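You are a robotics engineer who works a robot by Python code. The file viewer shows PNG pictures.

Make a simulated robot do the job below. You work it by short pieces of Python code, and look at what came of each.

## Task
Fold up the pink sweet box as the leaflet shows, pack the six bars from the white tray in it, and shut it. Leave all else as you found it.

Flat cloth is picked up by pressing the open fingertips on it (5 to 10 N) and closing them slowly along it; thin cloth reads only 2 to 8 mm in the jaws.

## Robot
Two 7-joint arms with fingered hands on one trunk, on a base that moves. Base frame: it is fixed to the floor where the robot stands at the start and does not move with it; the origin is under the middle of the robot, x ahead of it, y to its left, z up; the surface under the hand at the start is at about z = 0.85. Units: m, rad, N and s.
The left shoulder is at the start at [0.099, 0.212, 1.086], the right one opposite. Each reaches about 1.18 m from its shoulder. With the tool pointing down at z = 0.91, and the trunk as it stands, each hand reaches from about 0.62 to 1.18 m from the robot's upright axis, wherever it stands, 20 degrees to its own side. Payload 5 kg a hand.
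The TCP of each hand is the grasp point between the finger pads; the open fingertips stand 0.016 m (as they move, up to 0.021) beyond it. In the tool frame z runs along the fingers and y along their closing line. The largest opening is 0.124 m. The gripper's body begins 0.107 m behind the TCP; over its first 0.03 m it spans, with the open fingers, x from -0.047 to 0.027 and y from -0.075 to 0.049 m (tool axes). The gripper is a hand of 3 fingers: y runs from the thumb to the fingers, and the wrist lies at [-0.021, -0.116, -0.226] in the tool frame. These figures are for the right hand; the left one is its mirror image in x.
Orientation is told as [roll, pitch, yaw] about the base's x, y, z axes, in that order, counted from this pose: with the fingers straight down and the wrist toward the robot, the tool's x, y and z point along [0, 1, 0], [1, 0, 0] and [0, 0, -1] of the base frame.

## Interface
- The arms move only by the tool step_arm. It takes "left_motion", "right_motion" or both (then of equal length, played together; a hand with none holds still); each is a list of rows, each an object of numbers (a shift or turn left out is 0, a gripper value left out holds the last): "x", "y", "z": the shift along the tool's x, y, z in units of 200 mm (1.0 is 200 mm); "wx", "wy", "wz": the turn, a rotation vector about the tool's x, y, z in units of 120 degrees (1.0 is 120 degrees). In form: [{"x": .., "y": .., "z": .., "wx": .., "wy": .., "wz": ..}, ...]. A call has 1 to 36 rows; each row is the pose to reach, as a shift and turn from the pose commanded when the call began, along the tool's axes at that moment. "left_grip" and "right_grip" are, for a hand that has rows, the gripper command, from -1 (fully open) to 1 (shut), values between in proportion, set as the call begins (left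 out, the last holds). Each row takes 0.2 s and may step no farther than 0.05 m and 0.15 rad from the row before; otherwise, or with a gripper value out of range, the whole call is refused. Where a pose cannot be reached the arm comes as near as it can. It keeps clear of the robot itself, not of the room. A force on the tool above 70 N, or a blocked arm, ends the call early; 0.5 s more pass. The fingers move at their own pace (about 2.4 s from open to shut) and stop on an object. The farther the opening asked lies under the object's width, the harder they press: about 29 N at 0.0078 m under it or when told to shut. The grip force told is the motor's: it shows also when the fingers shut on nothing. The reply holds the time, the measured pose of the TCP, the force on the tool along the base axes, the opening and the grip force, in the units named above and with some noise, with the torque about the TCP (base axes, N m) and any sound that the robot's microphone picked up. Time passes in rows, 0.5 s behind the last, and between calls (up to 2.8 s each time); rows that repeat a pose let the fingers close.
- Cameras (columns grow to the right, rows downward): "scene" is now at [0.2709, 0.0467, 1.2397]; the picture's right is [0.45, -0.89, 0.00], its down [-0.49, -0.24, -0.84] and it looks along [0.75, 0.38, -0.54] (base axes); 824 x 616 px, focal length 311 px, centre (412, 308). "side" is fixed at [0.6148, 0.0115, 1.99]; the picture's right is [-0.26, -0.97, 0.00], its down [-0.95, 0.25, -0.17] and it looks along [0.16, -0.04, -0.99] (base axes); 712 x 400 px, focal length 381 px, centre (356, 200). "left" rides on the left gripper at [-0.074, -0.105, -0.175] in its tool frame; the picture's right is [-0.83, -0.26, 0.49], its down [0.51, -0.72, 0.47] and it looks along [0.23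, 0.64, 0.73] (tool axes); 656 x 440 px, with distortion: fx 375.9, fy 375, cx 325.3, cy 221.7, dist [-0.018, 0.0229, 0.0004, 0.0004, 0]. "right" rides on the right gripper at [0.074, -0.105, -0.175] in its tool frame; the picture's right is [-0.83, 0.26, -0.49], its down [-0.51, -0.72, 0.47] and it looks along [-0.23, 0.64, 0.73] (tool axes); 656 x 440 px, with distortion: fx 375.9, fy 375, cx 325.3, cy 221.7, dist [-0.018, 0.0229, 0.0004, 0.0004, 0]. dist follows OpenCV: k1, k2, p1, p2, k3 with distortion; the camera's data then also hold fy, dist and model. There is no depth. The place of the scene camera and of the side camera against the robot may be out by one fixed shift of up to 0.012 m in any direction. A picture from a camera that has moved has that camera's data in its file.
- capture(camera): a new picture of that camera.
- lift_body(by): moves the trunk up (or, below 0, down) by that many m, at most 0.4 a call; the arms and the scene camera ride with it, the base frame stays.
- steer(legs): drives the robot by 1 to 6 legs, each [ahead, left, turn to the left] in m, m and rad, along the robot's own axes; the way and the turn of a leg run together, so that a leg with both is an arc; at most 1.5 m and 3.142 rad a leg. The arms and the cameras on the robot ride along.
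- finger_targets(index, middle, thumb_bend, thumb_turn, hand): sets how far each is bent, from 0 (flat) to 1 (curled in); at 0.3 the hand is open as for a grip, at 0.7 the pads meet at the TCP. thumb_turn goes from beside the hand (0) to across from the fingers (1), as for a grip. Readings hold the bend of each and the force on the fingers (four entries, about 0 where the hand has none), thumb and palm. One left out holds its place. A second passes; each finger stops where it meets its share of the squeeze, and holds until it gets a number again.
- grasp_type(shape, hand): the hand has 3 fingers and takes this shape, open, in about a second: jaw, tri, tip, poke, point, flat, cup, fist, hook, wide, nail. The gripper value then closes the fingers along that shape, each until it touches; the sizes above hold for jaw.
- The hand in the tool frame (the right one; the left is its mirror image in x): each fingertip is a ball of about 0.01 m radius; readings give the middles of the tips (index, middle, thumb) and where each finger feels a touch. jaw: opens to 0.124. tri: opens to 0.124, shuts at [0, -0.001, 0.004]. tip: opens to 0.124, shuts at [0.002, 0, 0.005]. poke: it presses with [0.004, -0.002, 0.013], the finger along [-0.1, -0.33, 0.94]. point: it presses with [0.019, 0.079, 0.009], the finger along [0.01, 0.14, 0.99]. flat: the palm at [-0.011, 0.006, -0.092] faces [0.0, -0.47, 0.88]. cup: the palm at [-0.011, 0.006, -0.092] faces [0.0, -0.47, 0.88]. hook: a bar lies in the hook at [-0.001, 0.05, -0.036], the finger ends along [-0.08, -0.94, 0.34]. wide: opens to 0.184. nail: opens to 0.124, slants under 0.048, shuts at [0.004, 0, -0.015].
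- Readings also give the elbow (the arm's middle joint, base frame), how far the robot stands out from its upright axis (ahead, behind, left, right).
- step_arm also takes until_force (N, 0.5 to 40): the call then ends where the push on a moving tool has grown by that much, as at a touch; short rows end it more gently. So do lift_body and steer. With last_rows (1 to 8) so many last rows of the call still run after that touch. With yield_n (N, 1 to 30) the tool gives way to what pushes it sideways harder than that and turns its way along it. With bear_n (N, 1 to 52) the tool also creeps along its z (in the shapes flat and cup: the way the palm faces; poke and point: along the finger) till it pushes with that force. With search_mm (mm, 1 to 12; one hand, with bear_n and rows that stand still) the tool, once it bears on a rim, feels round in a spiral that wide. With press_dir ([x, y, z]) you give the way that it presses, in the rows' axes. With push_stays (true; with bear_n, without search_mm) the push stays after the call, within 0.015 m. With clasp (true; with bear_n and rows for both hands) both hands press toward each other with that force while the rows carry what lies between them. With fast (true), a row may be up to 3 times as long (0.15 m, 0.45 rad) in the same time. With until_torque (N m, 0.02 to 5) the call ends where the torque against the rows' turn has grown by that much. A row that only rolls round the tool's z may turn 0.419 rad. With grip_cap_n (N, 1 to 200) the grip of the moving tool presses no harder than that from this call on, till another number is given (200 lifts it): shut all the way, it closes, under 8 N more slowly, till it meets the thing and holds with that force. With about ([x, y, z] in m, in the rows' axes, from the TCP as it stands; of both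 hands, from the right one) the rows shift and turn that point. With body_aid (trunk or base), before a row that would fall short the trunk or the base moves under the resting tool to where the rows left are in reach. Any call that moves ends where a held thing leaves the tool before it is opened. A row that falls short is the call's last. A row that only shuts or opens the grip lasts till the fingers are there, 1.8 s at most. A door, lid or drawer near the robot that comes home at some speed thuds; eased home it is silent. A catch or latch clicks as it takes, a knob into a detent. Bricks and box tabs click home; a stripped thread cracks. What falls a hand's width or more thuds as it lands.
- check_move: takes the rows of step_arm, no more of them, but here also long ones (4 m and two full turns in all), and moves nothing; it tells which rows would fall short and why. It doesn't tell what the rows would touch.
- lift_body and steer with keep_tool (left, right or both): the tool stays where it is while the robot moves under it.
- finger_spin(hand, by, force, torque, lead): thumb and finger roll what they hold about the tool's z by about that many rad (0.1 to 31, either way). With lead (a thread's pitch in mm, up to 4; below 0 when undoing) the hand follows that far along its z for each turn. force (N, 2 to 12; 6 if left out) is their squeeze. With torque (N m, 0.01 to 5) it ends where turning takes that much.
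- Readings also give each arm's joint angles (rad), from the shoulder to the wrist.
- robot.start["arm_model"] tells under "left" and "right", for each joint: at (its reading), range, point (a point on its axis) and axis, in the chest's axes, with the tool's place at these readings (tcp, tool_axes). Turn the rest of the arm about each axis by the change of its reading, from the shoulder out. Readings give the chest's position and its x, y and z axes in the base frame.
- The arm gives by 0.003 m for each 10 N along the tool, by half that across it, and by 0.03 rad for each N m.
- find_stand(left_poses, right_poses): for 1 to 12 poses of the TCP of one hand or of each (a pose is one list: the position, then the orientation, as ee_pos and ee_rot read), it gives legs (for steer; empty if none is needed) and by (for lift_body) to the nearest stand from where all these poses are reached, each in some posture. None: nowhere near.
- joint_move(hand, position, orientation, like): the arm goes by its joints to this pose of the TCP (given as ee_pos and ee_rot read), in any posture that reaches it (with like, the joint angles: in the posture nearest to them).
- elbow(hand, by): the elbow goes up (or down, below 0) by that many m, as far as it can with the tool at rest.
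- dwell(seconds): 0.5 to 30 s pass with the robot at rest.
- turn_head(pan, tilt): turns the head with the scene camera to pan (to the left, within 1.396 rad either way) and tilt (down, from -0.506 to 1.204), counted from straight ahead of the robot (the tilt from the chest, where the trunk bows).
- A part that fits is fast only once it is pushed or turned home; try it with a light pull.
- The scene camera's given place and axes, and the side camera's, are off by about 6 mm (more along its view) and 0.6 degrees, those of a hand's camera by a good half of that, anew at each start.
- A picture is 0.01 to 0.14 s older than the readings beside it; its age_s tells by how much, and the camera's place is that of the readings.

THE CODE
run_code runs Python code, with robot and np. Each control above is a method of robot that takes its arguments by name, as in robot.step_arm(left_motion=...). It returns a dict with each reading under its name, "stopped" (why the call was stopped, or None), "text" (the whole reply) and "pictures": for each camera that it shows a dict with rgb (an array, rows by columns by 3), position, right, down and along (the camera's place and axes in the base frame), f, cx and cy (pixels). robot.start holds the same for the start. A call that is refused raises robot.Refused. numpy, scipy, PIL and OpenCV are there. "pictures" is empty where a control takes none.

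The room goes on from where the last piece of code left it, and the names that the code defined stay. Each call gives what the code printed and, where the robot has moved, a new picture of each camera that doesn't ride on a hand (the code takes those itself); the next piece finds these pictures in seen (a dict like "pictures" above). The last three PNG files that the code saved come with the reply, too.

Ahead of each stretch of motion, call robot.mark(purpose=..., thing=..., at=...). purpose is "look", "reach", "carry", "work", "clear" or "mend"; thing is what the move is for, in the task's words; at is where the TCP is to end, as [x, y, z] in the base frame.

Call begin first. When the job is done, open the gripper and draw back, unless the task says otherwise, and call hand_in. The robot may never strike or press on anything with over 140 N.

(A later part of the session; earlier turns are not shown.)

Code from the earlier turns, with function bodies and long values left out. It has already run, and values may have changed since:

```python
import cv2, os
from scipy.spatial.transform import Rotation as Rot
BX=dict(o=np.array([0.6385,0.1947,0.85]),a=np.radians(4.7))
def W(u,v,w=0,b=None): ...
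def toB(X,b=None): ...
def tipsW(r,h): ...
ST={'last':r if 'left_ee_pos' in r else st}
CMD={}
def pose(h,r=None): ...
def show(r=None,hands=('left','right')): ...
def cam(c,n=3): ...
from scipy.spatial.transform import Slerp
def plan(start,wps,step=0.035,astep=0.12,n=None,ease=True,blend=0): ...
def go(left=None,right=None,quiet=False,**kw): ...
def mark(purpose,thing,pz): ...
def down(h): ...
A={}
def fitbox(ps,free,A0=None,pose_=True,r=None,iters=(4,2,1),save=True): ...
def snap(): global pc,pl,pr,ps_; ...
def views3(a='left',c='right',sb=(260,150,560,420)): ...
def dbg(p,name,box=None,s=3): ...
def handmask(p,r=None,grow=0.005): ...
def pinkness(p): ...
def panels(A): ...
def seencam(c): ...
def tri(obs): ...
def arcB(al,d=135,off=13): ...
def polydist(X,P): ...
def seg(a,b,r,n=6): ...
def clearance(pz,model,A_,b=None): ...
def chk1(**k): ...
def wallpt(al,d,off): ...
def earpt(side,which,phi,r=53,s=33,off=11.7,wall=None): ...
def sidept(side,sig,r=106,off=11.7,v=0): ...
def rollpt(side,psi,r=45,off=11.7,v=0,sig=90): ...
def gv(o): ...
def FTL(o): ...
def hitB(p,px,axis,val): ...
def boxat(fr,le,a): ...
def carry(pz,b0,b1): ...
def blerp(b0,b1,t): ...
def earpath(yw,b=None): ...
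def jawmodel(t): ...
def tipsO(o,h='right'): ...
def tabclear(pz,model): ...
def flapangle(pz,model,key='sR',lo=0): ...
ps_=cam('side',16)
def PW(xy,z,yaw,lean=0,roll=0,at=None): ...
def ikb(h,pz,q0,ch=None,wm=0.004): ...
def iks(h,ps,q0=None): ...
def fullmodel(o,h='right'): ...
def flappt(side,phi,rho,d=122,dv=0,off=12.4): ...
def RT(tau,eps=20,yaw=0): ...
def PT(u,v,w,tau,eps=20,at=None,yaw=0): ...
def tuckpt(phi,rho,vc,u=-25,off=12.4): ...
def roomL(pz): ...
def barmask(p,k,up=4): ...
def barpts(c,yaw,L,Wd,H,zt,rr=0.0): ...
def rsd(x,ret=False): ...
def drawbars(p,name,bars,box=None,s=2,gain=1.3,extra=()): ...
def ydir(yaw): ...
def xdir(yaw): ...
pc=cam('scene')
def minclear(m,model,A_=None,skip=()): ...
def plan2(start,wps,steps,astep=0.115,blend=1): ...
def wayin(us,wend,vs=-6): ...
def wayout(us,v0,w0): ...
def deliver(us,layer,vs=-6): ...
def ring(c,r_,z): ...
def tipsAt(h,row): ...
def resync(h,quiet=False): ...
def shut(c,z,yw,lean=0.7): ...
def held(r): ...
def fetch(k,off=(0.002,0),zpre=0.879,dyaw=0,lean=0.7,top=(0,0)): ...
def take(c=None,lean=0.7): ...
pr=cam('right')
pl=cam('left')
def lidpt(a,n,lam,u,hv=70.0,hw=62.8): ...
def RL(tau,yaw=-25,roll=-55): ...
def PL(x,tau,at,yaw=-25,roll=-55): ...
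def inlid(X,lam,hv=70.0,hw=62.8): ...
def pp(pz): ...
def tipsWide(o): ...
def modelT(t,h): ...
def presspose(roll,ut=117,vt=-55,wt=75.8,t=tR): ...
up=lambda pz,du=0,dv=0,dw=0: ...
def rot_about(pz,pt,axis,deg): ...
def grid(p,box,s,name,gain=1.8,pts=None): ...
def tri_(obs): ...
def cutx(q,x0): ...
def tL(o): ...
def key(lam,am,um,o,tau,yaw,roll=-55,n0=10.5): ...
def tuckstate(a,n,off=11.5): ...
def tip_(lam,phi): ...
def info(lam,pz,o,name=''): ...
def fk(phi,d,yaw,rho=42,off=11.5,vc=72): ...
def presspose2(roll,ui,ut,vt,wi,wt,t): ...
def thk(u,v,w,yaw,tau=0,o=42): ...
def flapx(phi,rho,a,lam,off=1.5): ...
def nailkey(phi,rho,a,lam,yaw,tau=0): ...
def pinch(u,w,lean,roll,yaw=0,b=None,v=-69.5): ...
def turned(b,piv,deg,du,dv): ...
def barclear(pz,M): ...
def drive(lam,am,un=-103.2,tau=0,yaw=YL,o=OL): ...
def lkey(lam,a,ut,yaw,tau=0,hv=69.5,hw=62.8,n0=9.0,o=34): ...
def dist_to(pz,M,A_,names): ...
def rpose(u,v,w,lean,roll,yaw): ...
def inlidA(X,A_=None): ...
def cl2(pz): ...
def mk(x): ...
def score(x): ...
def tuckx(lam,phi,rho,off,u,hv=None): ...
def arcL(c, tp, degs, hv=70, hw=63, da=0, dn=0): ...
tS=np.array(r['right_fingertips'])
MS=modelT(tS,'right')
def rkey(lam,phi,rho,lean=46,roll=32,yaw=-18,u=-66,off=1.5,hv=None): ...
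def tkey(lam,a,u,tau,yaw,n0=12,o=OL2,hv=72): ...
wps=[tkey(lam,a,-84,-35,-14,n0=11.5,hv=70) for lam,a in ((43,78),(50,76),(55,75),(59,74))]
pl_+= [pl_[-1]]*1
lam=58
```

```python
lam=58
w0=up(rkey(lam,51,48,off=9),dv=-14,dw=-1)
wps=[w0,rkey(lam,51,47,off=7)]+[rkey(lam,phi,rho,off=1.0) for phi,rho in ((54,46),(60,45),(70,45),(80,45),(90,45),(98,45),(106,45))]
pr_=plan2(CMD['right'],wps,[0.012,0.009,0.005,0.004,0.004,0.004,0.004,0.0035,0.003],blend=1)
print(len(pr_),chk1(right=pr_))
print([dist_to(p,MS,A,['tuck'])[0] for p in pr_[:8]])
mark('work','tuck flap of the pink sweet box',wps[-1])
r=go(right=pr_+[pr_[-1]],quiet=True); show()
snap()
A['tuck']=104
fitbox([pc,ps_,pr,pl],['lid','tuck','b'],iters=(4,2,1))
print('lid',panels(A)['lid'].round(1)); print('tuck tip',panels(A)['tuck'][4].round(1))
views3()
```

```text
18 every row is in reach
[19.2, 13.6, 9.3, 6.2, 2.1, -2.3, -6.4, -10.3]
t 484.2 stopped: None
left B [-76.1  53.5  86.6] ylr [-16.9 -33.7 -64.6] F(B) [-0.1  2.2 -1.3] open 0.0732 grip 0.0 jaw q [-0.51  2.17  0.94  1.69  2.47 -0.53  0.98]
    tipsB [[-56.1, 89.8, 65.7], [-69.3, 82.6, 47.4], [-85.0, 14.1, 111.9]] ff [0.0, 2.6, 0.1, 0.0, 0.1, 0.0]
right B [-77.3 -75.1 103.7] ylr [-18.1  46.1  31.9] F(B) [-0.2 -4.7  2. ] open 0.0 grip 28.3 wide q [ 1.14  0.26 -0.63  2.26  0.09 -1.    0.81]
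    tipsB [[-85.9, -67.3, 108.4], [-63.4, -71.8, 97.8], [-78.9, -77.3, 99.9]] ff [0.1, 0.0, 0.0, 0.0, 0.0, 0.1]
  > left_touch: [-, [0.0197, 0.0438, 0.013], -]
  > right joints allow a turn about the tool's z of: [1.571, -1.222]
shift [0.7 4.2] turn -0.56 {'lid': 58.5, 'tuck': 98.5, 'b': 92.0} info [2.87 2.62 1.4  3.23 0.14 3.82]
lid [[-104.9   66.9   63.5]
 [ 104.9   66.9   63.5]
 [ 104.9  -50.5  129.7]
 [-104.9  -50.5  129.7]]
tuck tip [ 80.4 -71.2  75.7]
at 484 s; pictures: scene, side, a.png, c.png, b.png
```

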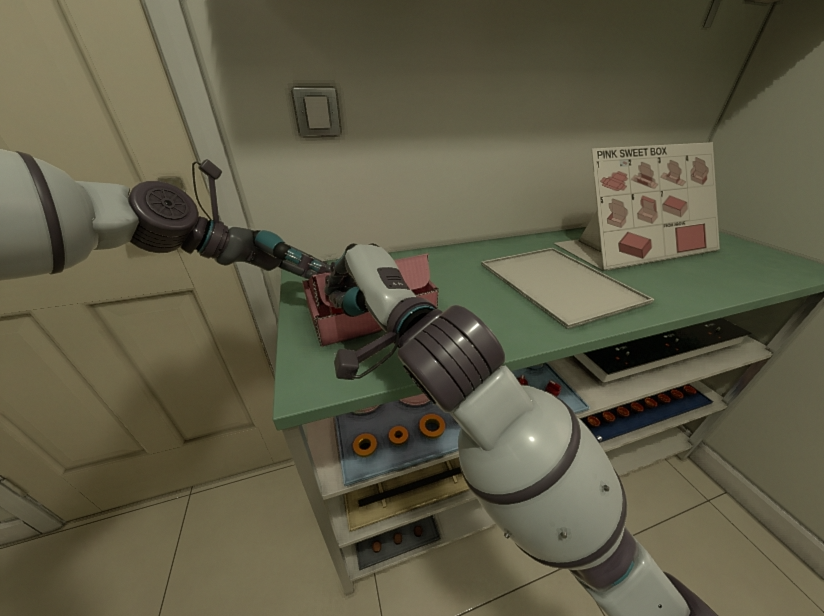

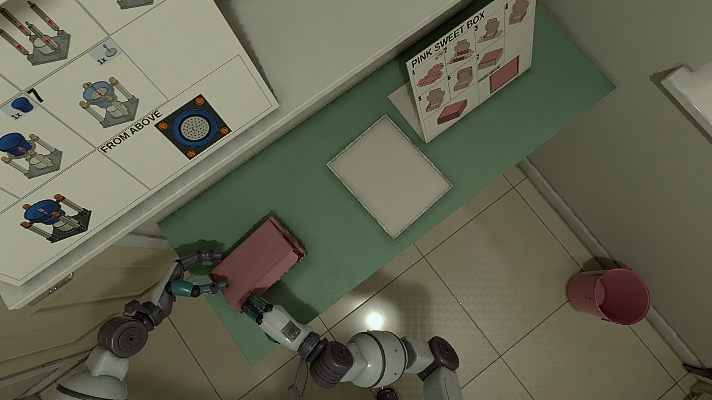

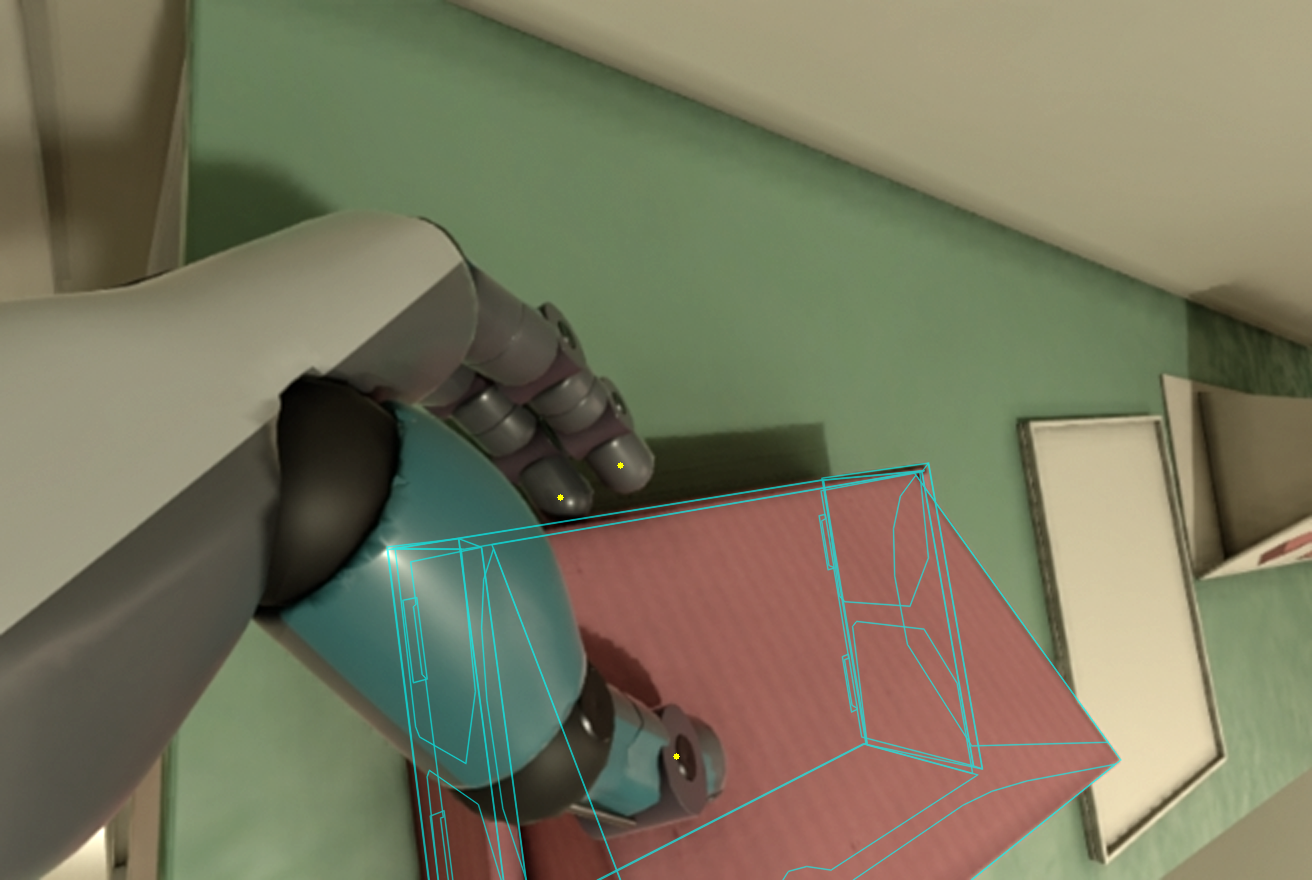

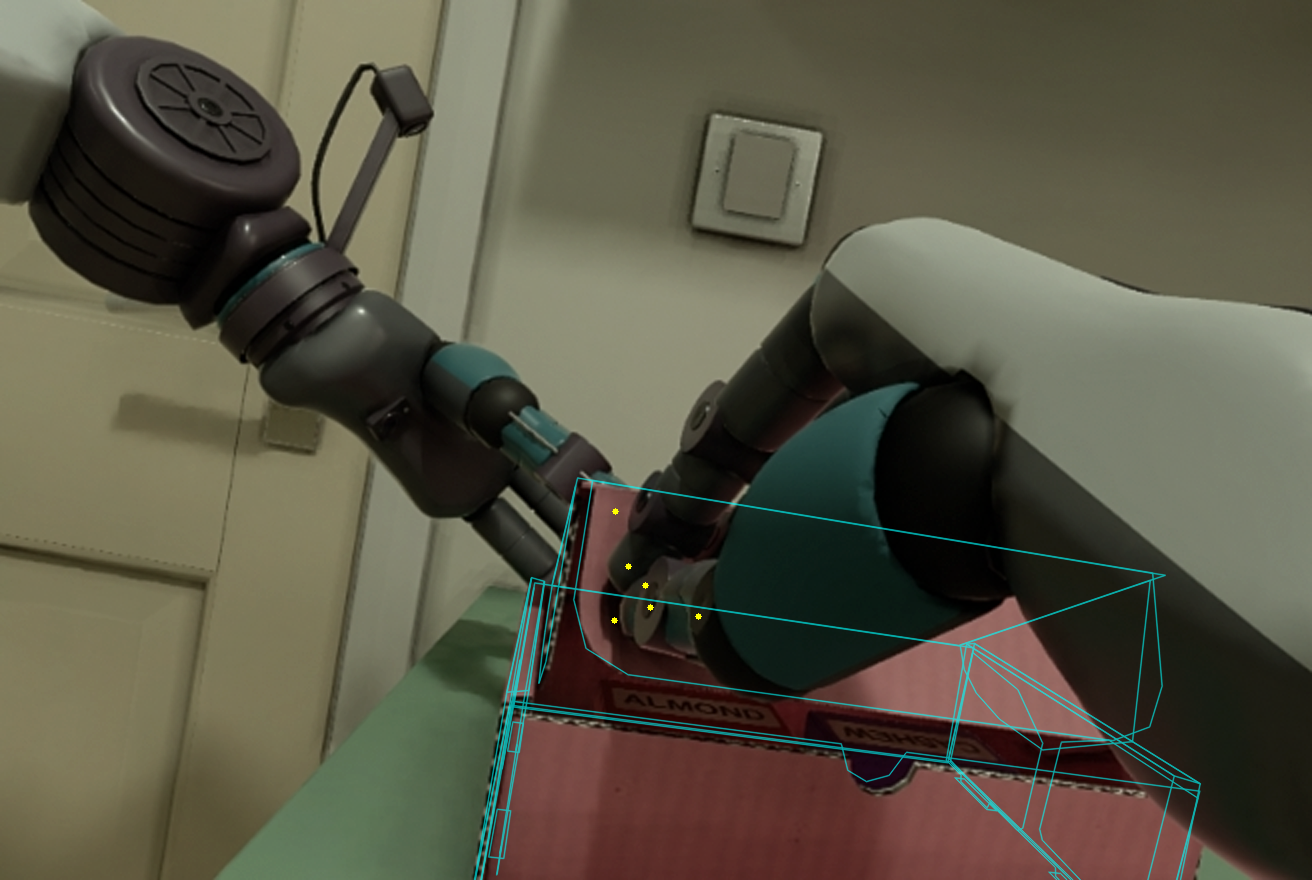

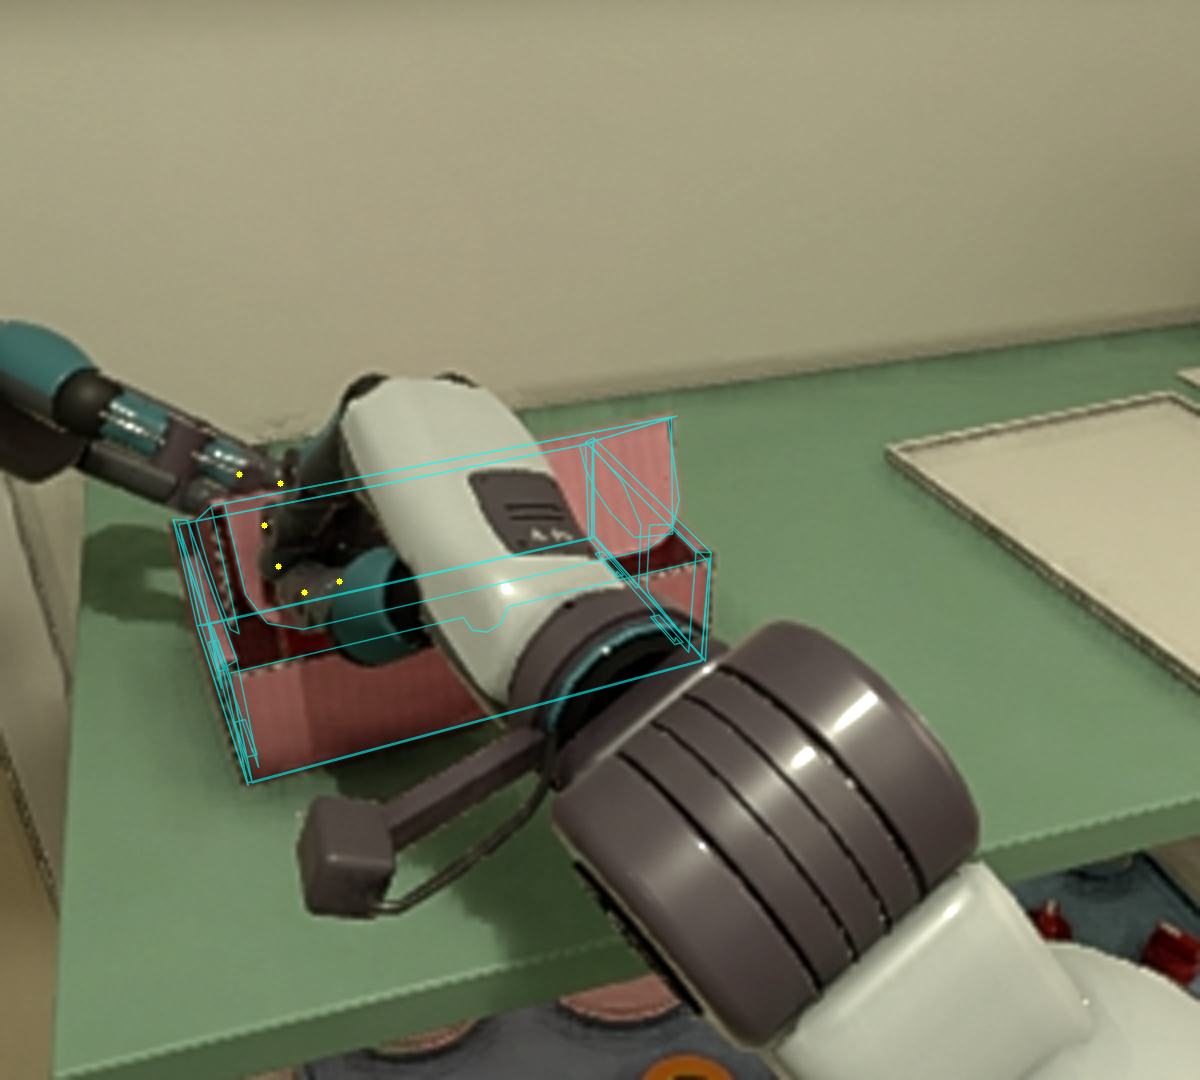

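```python
resync('right'); resync('left')
r=ST['last']
tR=np.array(r['right_fingertips']); tLm=np.array(r['left_fingertips'])
print(toB(tipsW(r,'right')).round(1),toB(tipsW(r,'left')).round(1)); print(tR,tS)
m0=toB(CMD['right'][0]+CMD['right'][1]@tR[1])
def ball(lam,phi,rho,hv=67.5,off=12.5):
    l=np.radians(lam); f=np.radians(lam+phi)
    return np.array([hv-135.2*np.sin(l)-rho*np.sin(f)+off*np.cos(f),63.5+135.2*np.cos(l)+rho*np.cos(f)+off*np.sin(f)])
print(m0,ball(60.5,98,39.3))
def rk2(lam,phi,rho,lean,yaw,roll=32):
    R=rpose(0,0,0,lean,roll,yaw)[1]; b_=ball(lam,phi,rho)
    return W(m0[0],*b_)-R@tR[1],R
for k in ((60.5,98,39.3,46,-18),(61,107,39,46,-13),(65,107,37,46,-9),(70,106,33,46,-6),(70,106,33,42,-4)):
    pz=rk2(*k); A2=dict(A,b=91.5,f=85,lid=k[0]-1.5,tuck=k[1])
    print(k,toB(pz[0]+tR@pz[1].T).round(1).tolist(),{q:dist_to(pz,{q:MS[q]},A2,['tuck'])[0] for q in ('idx','mid','th')},dist_to(pz,MS,A2,['f','sL','iL']),panels(A2)['tuck'][4].round(1))
    print(chk1(right=plan(CMD['right'],[pz])))
print(chk1(left=plan(CMD['left'],[up(CMD['left'],dw=-15)])),chk1(left=plan(CMD['left'],[up(CMD['left'],dw=-36)])))
```

```text
right cmd [-76.6 -78.1 102.1] [-17.4  46.   32. ] meas [-77.3 -80.  103.7] [-17.6  46.1  31.9]
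left cmd [-76.6  48.   86.7] [-16.3 -33.8 -64.6] meas [-77.3  48.5  86.6] [-16.4 -33.7 -64.6]
[[-86.  -72.3 108.4]
 [-63.4 -76.6  97.8]
 [-78.9 -82.2  99.9]] [[-57.7  85.1  65.7]
 [-70.8  77.7  47.4]
 [-85.8   9.1 111.9]]
[[ 0.009  0.007  0.006]
 [-0.015  0.001  0.002]
 [ 0.    -0.004  0.001]] [[ 0.009  0.007  0.006]
 [-0.014  0.003  0.003]
 [ 0.    -0.004  0.001]]
[-62.644 -74.565  96.182] [-76.206  98.092]
(60.5, 98, 39.3, 46, -18) [[-85.2, -71.8, 108.7], [-62.6, -76.2, 98.1], [-78.2, -81.8, 100.2]] {'idx': 1.2, 'mid': -0.5, 'th': 6.3} (24.1, 'mid', 'f') [ 80.4 -71.1  76.1]
every row is in reach
(61, 107, 39, 46, -13) [[-85.5, -68.7, 104.1], [-62.6, -71.1, 93.5], [-77.6, -78.0, 95.6]] {'idx': 1.2, 'mid': -0.6, 'th': 7.5} (20.0, 'th', 'f') [ 80.4 -62.5  72.3]
every row is in reach
(65, 107, 37, 46, -9) [[-85.6, -71.8, 96.4], [-62.6, -72.6, 85.7], [-77.1, -80.5, 87.9]] {'idx': 2.0, 'mid': -0.6, 'th': 8.5} (12.1, 'mid', 'f') [ 80.4 -62.8  63.2]
every row is in reach
(70, 106, 33, 46, -6) [[-85.6, -74.7, 88.3], [-62.6, -74.3, 77.7], [-76.7, -83.0, 79.8]] {'idx': 2.5, 'mid': -0.6, 'th': 9.2} (3.8, 'mid', 'f') [ 80.4 -63.2  51.9]
every row is in reach
(70, 106, 33, 42, -4) [[-85.5, -74.8, 88.5], [-62.6, -74.3, 77.7], [-76.4, -83.3, 80.5]] {'idx': 2.6, 'mid': -2.6, 'th': 9.5} (3.7, 'mid', 'f') [ 80.4 -63.2  51.9]
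every row is in reach
every row is in reach every row is in reach
at 484 s; pictures: scene, side
```

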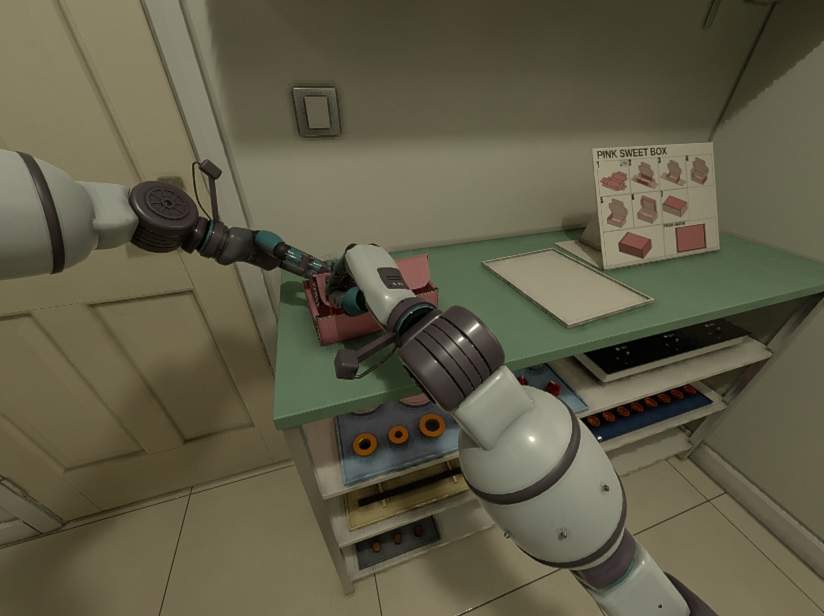

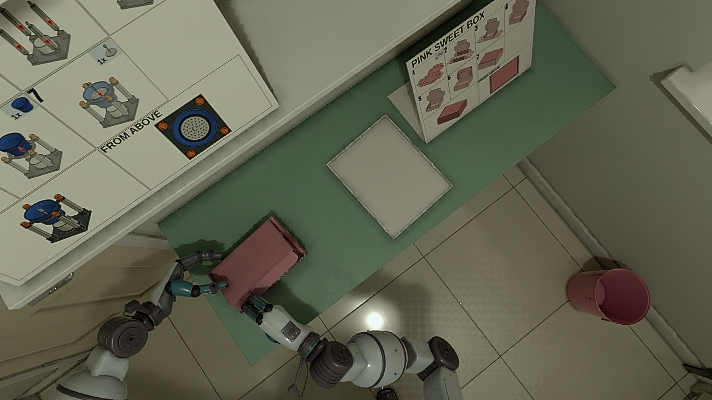

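```python
from PIL import Image
ims=[]
for k in ('ps8','s9','ps0'):
    im=globals()[k]['rgb']; ims.append(cv2.resize(im[170:360,170:360],None,fx=3,fy=3,interpolation=cv2.INTER_CUBIC))
Image.fromarray(np.hstack(ims).astype(np.uint8)).save('a.png')
ims=[]
for k in ('pl8','pr8'):
    ims.append(globals()[k]['rgb'])
Image.fromarray(np.hstack(ims).astype(np.uint8)).save('b.png')
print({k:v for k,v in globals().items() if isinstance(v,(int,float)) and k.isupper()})
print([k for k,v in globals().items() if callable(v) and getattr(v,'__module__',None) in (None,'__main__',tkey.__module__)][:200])
```

```text
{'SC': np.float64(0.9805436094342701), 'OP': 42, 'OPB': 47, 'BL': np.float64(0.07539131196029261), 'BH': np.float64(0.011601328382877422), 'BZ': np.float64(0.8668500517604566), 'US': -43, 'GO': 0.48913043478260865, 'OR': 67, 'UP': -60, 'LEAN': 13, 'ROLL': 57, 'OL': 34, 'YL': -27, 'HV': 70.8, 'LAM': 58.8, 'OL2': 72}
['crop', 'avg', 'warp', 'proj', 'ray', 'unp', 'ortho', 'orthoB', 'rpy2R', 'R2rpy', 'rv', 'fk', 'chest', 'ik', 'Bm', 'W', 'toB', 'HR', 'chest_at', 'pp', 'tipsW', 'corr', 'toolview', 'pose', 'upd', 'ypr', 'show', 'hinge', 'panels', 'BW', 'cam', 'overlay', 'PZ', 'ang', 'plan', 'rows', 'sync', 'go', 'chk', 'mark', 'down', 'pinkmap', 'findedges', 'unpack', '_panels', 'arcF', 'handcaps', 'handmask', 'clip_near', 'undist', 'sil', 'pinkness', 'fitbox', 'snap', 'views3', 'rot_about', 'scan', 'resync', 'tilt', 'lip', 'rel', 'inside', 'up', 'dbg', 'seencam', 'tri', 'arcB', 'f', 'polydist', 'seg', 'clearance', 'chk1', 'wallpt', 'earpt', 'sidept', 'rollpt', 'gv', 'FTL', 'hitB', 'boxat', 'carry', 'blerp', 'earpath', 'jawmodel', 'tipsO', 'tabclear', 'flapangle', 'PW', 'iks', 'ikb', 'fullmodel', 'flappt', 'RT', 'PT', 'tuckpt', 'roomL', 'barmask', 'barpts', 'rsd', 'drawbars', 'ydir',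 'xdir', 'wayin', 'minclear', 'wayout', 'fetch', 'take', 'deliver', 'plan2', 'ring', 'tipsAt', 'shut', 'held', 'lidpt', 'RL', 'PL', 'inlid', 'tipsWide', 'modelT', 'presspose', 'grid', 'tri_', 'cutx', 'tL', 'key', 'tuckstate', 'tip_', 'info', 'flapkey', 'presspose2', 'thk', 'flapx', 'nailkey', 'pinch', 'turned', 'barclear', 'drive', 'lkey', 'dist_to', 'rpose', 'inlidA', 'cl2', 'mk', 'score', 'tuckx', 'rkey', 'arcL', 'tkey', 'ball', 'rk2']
at 484 s; pictures: a.png, b.png
```

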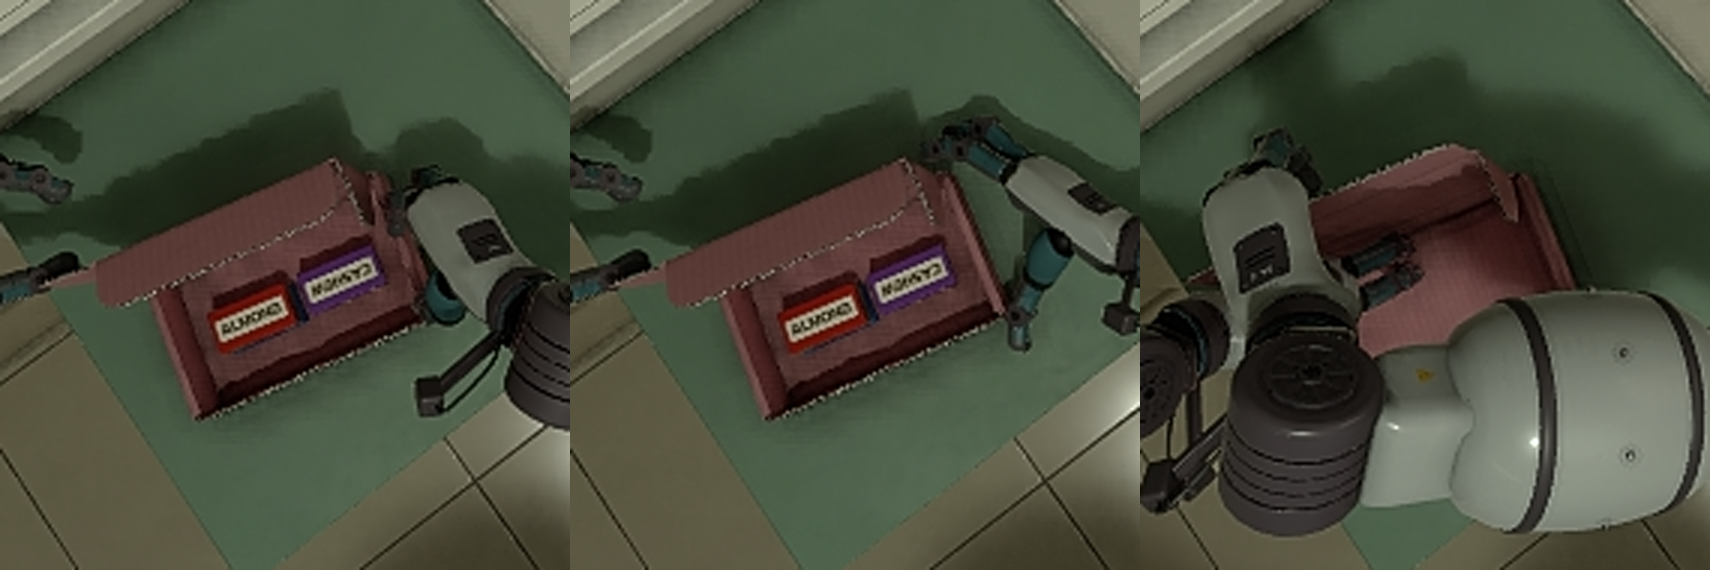

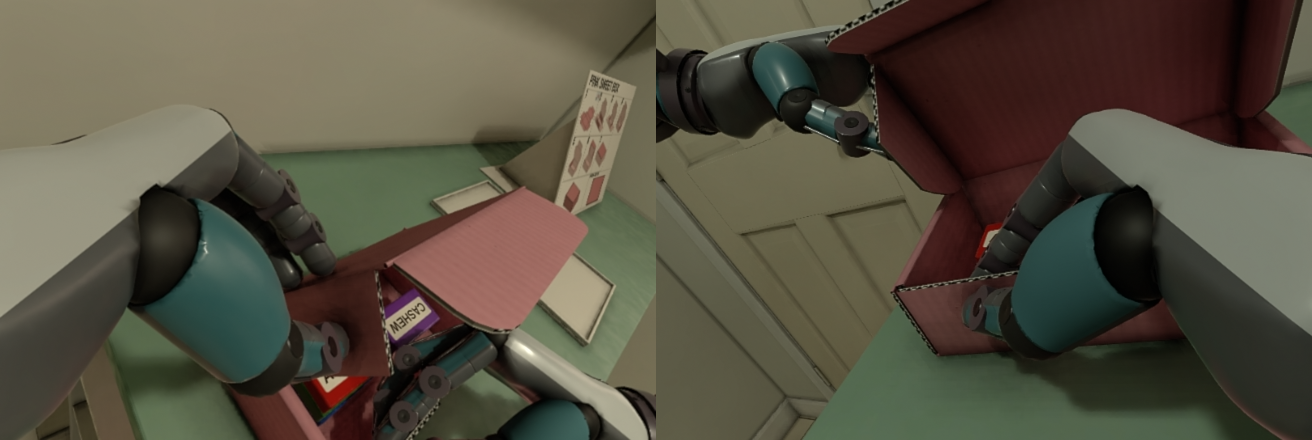

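```python
ofs=lambda pz: up(pz,dv=1.8,dw=-0.6)
keysR=[CMD['right'],ofs(rk2(61,107,39,46,-13)),ofs(rk2(65,107,37,46,-9)),ofs(rk2(70,106,33,46,-6))]
keysL=[CMD['left'],up(CMD['left'],dw=-2.2),up(CMD['left'],dw=-8.5),up(CMD['left'],dw=-15)]
def interp(keys,ts):
    X=np.array([k[0] for k in keys]); s=np.arange(len(keys)); sl=Slerp(s,Rot.from_matrix([k[1] for k in keys]))
    return [(np.array([np.interp(t,s,X[:,j]) for j in range(3)]),sl([t]).as_matrix()[0]) for t in ts]
ts=[0.25,0.6,0.9,1.15,1.45,1.8,2.15,2.5,2.8,3.0]
PR,PLl=interp(keysR,ts),interp(keysL,ts)
print(chk1(left=PLl,right=PR))
mark('work','tuck flap of the pink sweet box',keysR[-1])
r=go(left=PLl,right=PR)
snap()
A['lid']=69;A['tuck']=105;A['f']=85
fitbox([pc,ps_,pr,pl],['lid','b'],iters=(4,2,1))
print('lid',panels(A)['lid'].round(1)); print('tuck tip',panels(A)['tuck'][4].round(1))
views3()
Image.fromarray(cv2.resize(pr['rgb'][200:440,200:640],None,fx=3,fy=3,interpolation=cv2.INTER_CUBIC).astype(np.uint8)).save('a.png')
```

```text
every row is in reach
t 486.5 stopped: None
left B [-75.9  49.8  74.2] ylr [-16.2 -33.1 -64.5] F(B) [-1.8  6.9  3.8] open 0.0729 grip 0.0 jaw q [-0.53  2.17  0.94  1.68  2.47 -0.51  0.96]
    tipsB [[-56.3, 86.6, 53.7], [-69.5, 79.5, 35.5], [-84.4, 10.1, 99.1]] ff [0.0, 6.6, 0.1, 0.1, 0.7, 0.0]
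right B [-74.4 -81.5  86.1] ylr [-6.4 46.4 32.1] F(B) [  2.2 -10.6   4.9] open 0.0 grip 28.0 wide q [ 1.18  0.4  -0.64  2.2   0.38 -0.78  0.73]
    tipsB [[-84.3, -75.7, 90.9], [-63.5, -76.5, 79.2], [-75.5, -84.0, 82.3]] ff [0.1, 10.2, 0.1, 0.1, 0.0, 0.1]
  > left_touch: [-, [0.0205, 0.0437, 0.0144], [0.0082, -0.0519, 0.015]]
  > right_touch: [-, [-0.0192, 0.0254, 0.0003], -]
  > left joints allow a turn about the tool's z of: [0.698, -2.094]
  > right joints allow a turn about the tool's z of: [1.571, -0.698]
shift [-0.4 -0.8] turn 0.89 {'lid': 65.8, 'b': 92.1} info [2.82 2.43 1.39 3.03 3.22]
lid [[-104.9   66.8   63.5]
 [ 104.9   66.8   63.5]
 [ 104.9  -58.1  114.3]
 [-104.9  -58.1  114.3]]
tuck tip [ 80.4 -65.2  56.9]
at 487 s; pictures: scene, side, c.png, b.png, a.png
```

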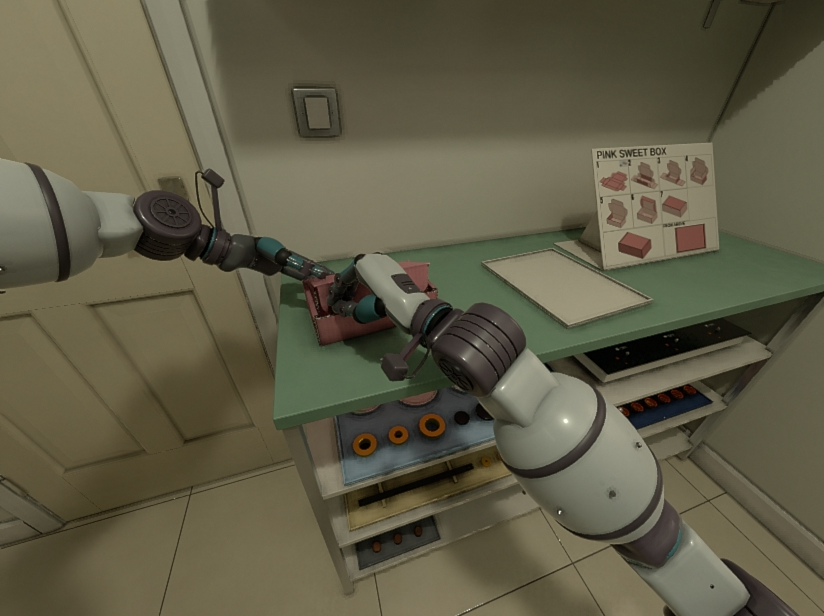

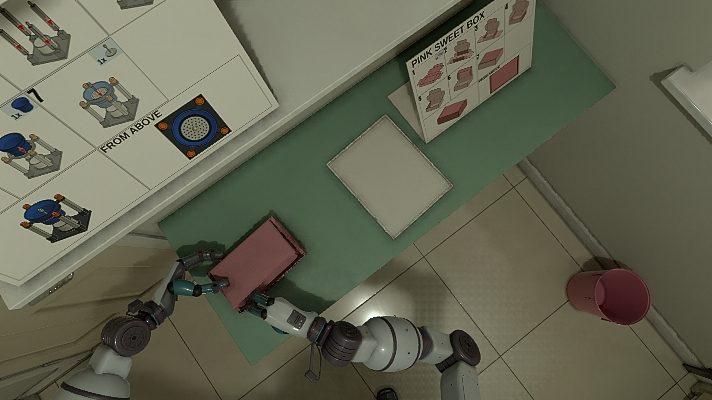

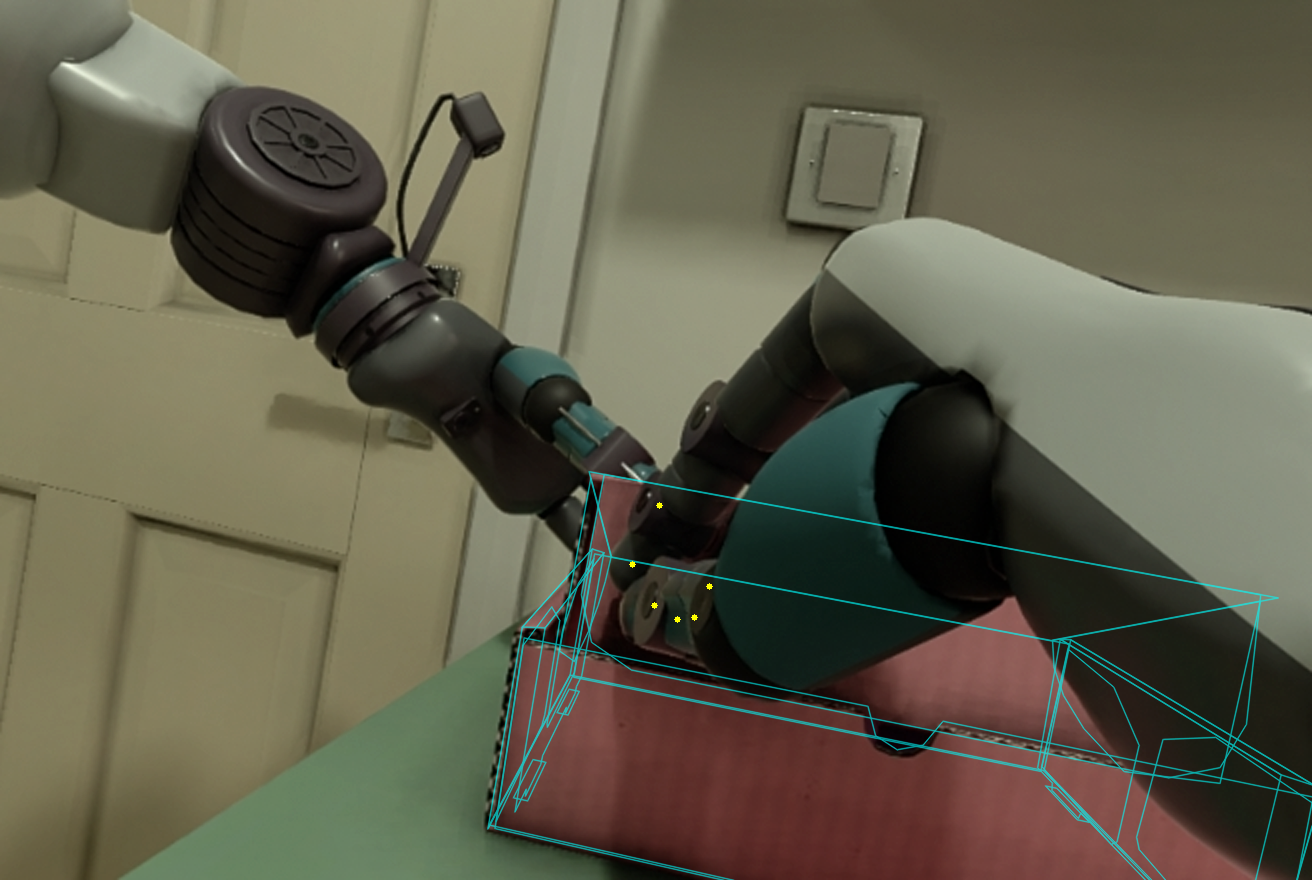

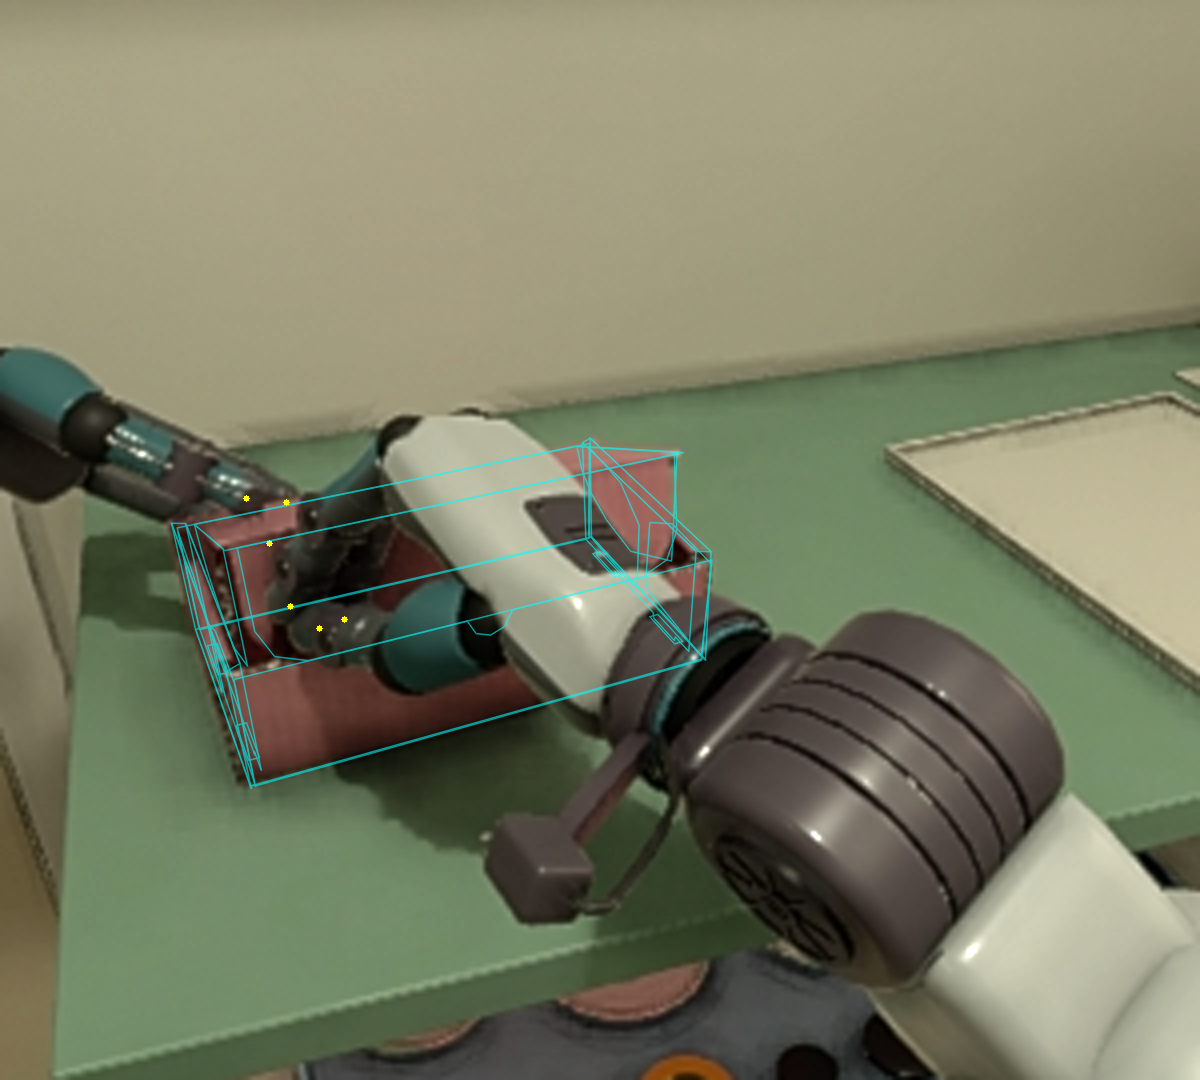

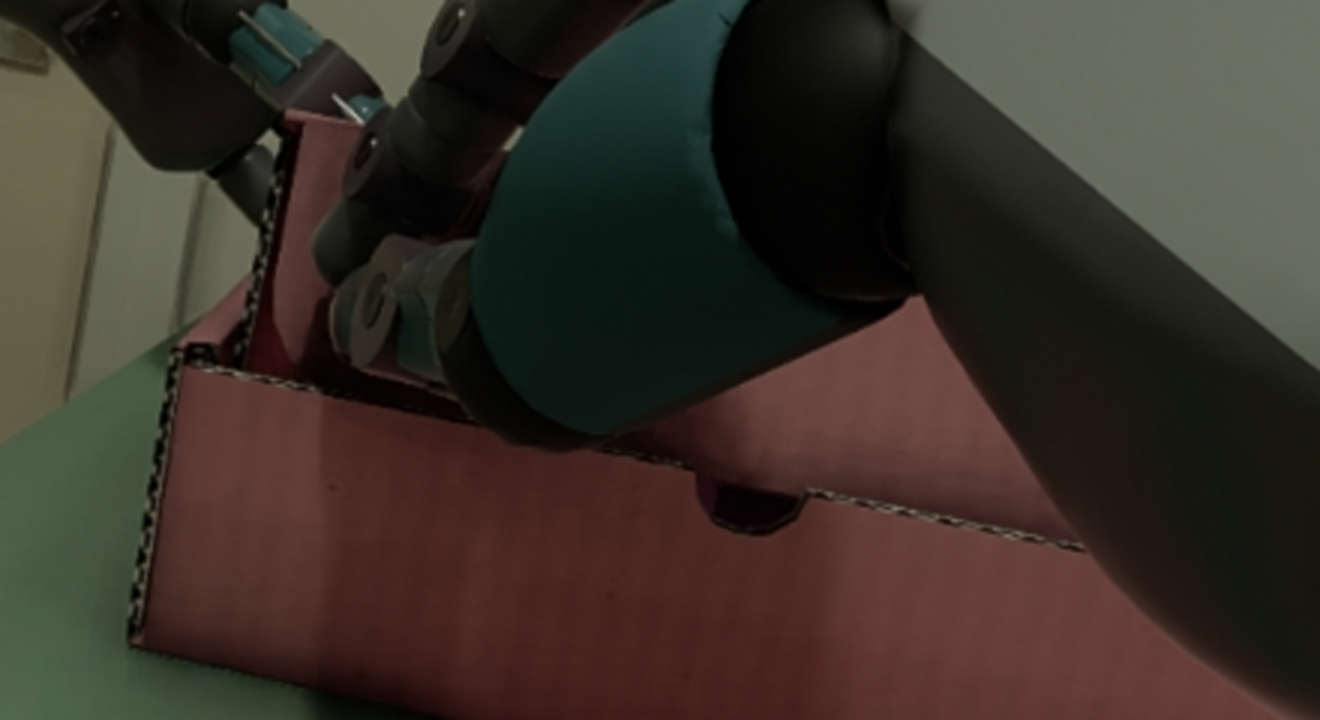

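```python
r=ST['last']
pR=pose('right'); pL=pose('left')
print('R contact',toB(pR[0]+pR[1]@np.array([-0.0192,0.0254,0.0003])).round(1))
print('L mid contact',toB(pL[0]+pL[1]@np.array([0.0205,0.0437,0.0144])).round(1),'L thumb contact',toB(pL[0]+pL[1]@np.array([0.0082,-0.0519,0.015])).round(1))
print(toB(tipsW(r,'right')).round(1),toB(tipsW(r,'left')).round(1))
b_,A_=fitbox([pc,ps_,pr,pl],['lid','b','pitch','bank'],iters=(2,1),save=False)
pc6=cam('scene',8); pr6=cam('right',8); ps6=cam('side',8)
def zoom(p,box,s,name,gain=1.6):
    im=p['rgb'][box[1]:box[3],box[0]:box[2]].astype(np.float32)*gain
    Image.fromarray(np.clip(cv2.resize(im,None,fx=s,fy=s,interpolation=cv2.INTER_CUBIC),0,255).astype(np.uint8)).save(name)
zoom(pc6,(295,250,450,355),8,'a.png',1.5); zoom(pr6,(240,290,580,400),4,'b.png',2.2); zoom(ps6,(195,205,320,325),8,'c.png',1.7)
```

```text
R contact [-56.1 -56.7  97.3]
L mid contact [-64.   72.7  29.6] L thumb contact [-80.2   0.1  91. ]
[[-85.1 -73.5  90.9]
 [-64.3 -74.7  79.2]
 [-76.4 -82.   82.3]] [[-54.6  88.3  53.7]
 [-67.9  81.4  35.5]
 [-83.9  12.3  99.1]]
shift [0.8 1.6] turn -0.98 {'lid': 64.0, 'b': 94.0, 'pitch': -1.1, 'bank': 1.6} info [2.77 2.54 1.37 2.94 3.27 3.27 3.56]
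at 487 s; pictures: a.png, b.png, c.png
```

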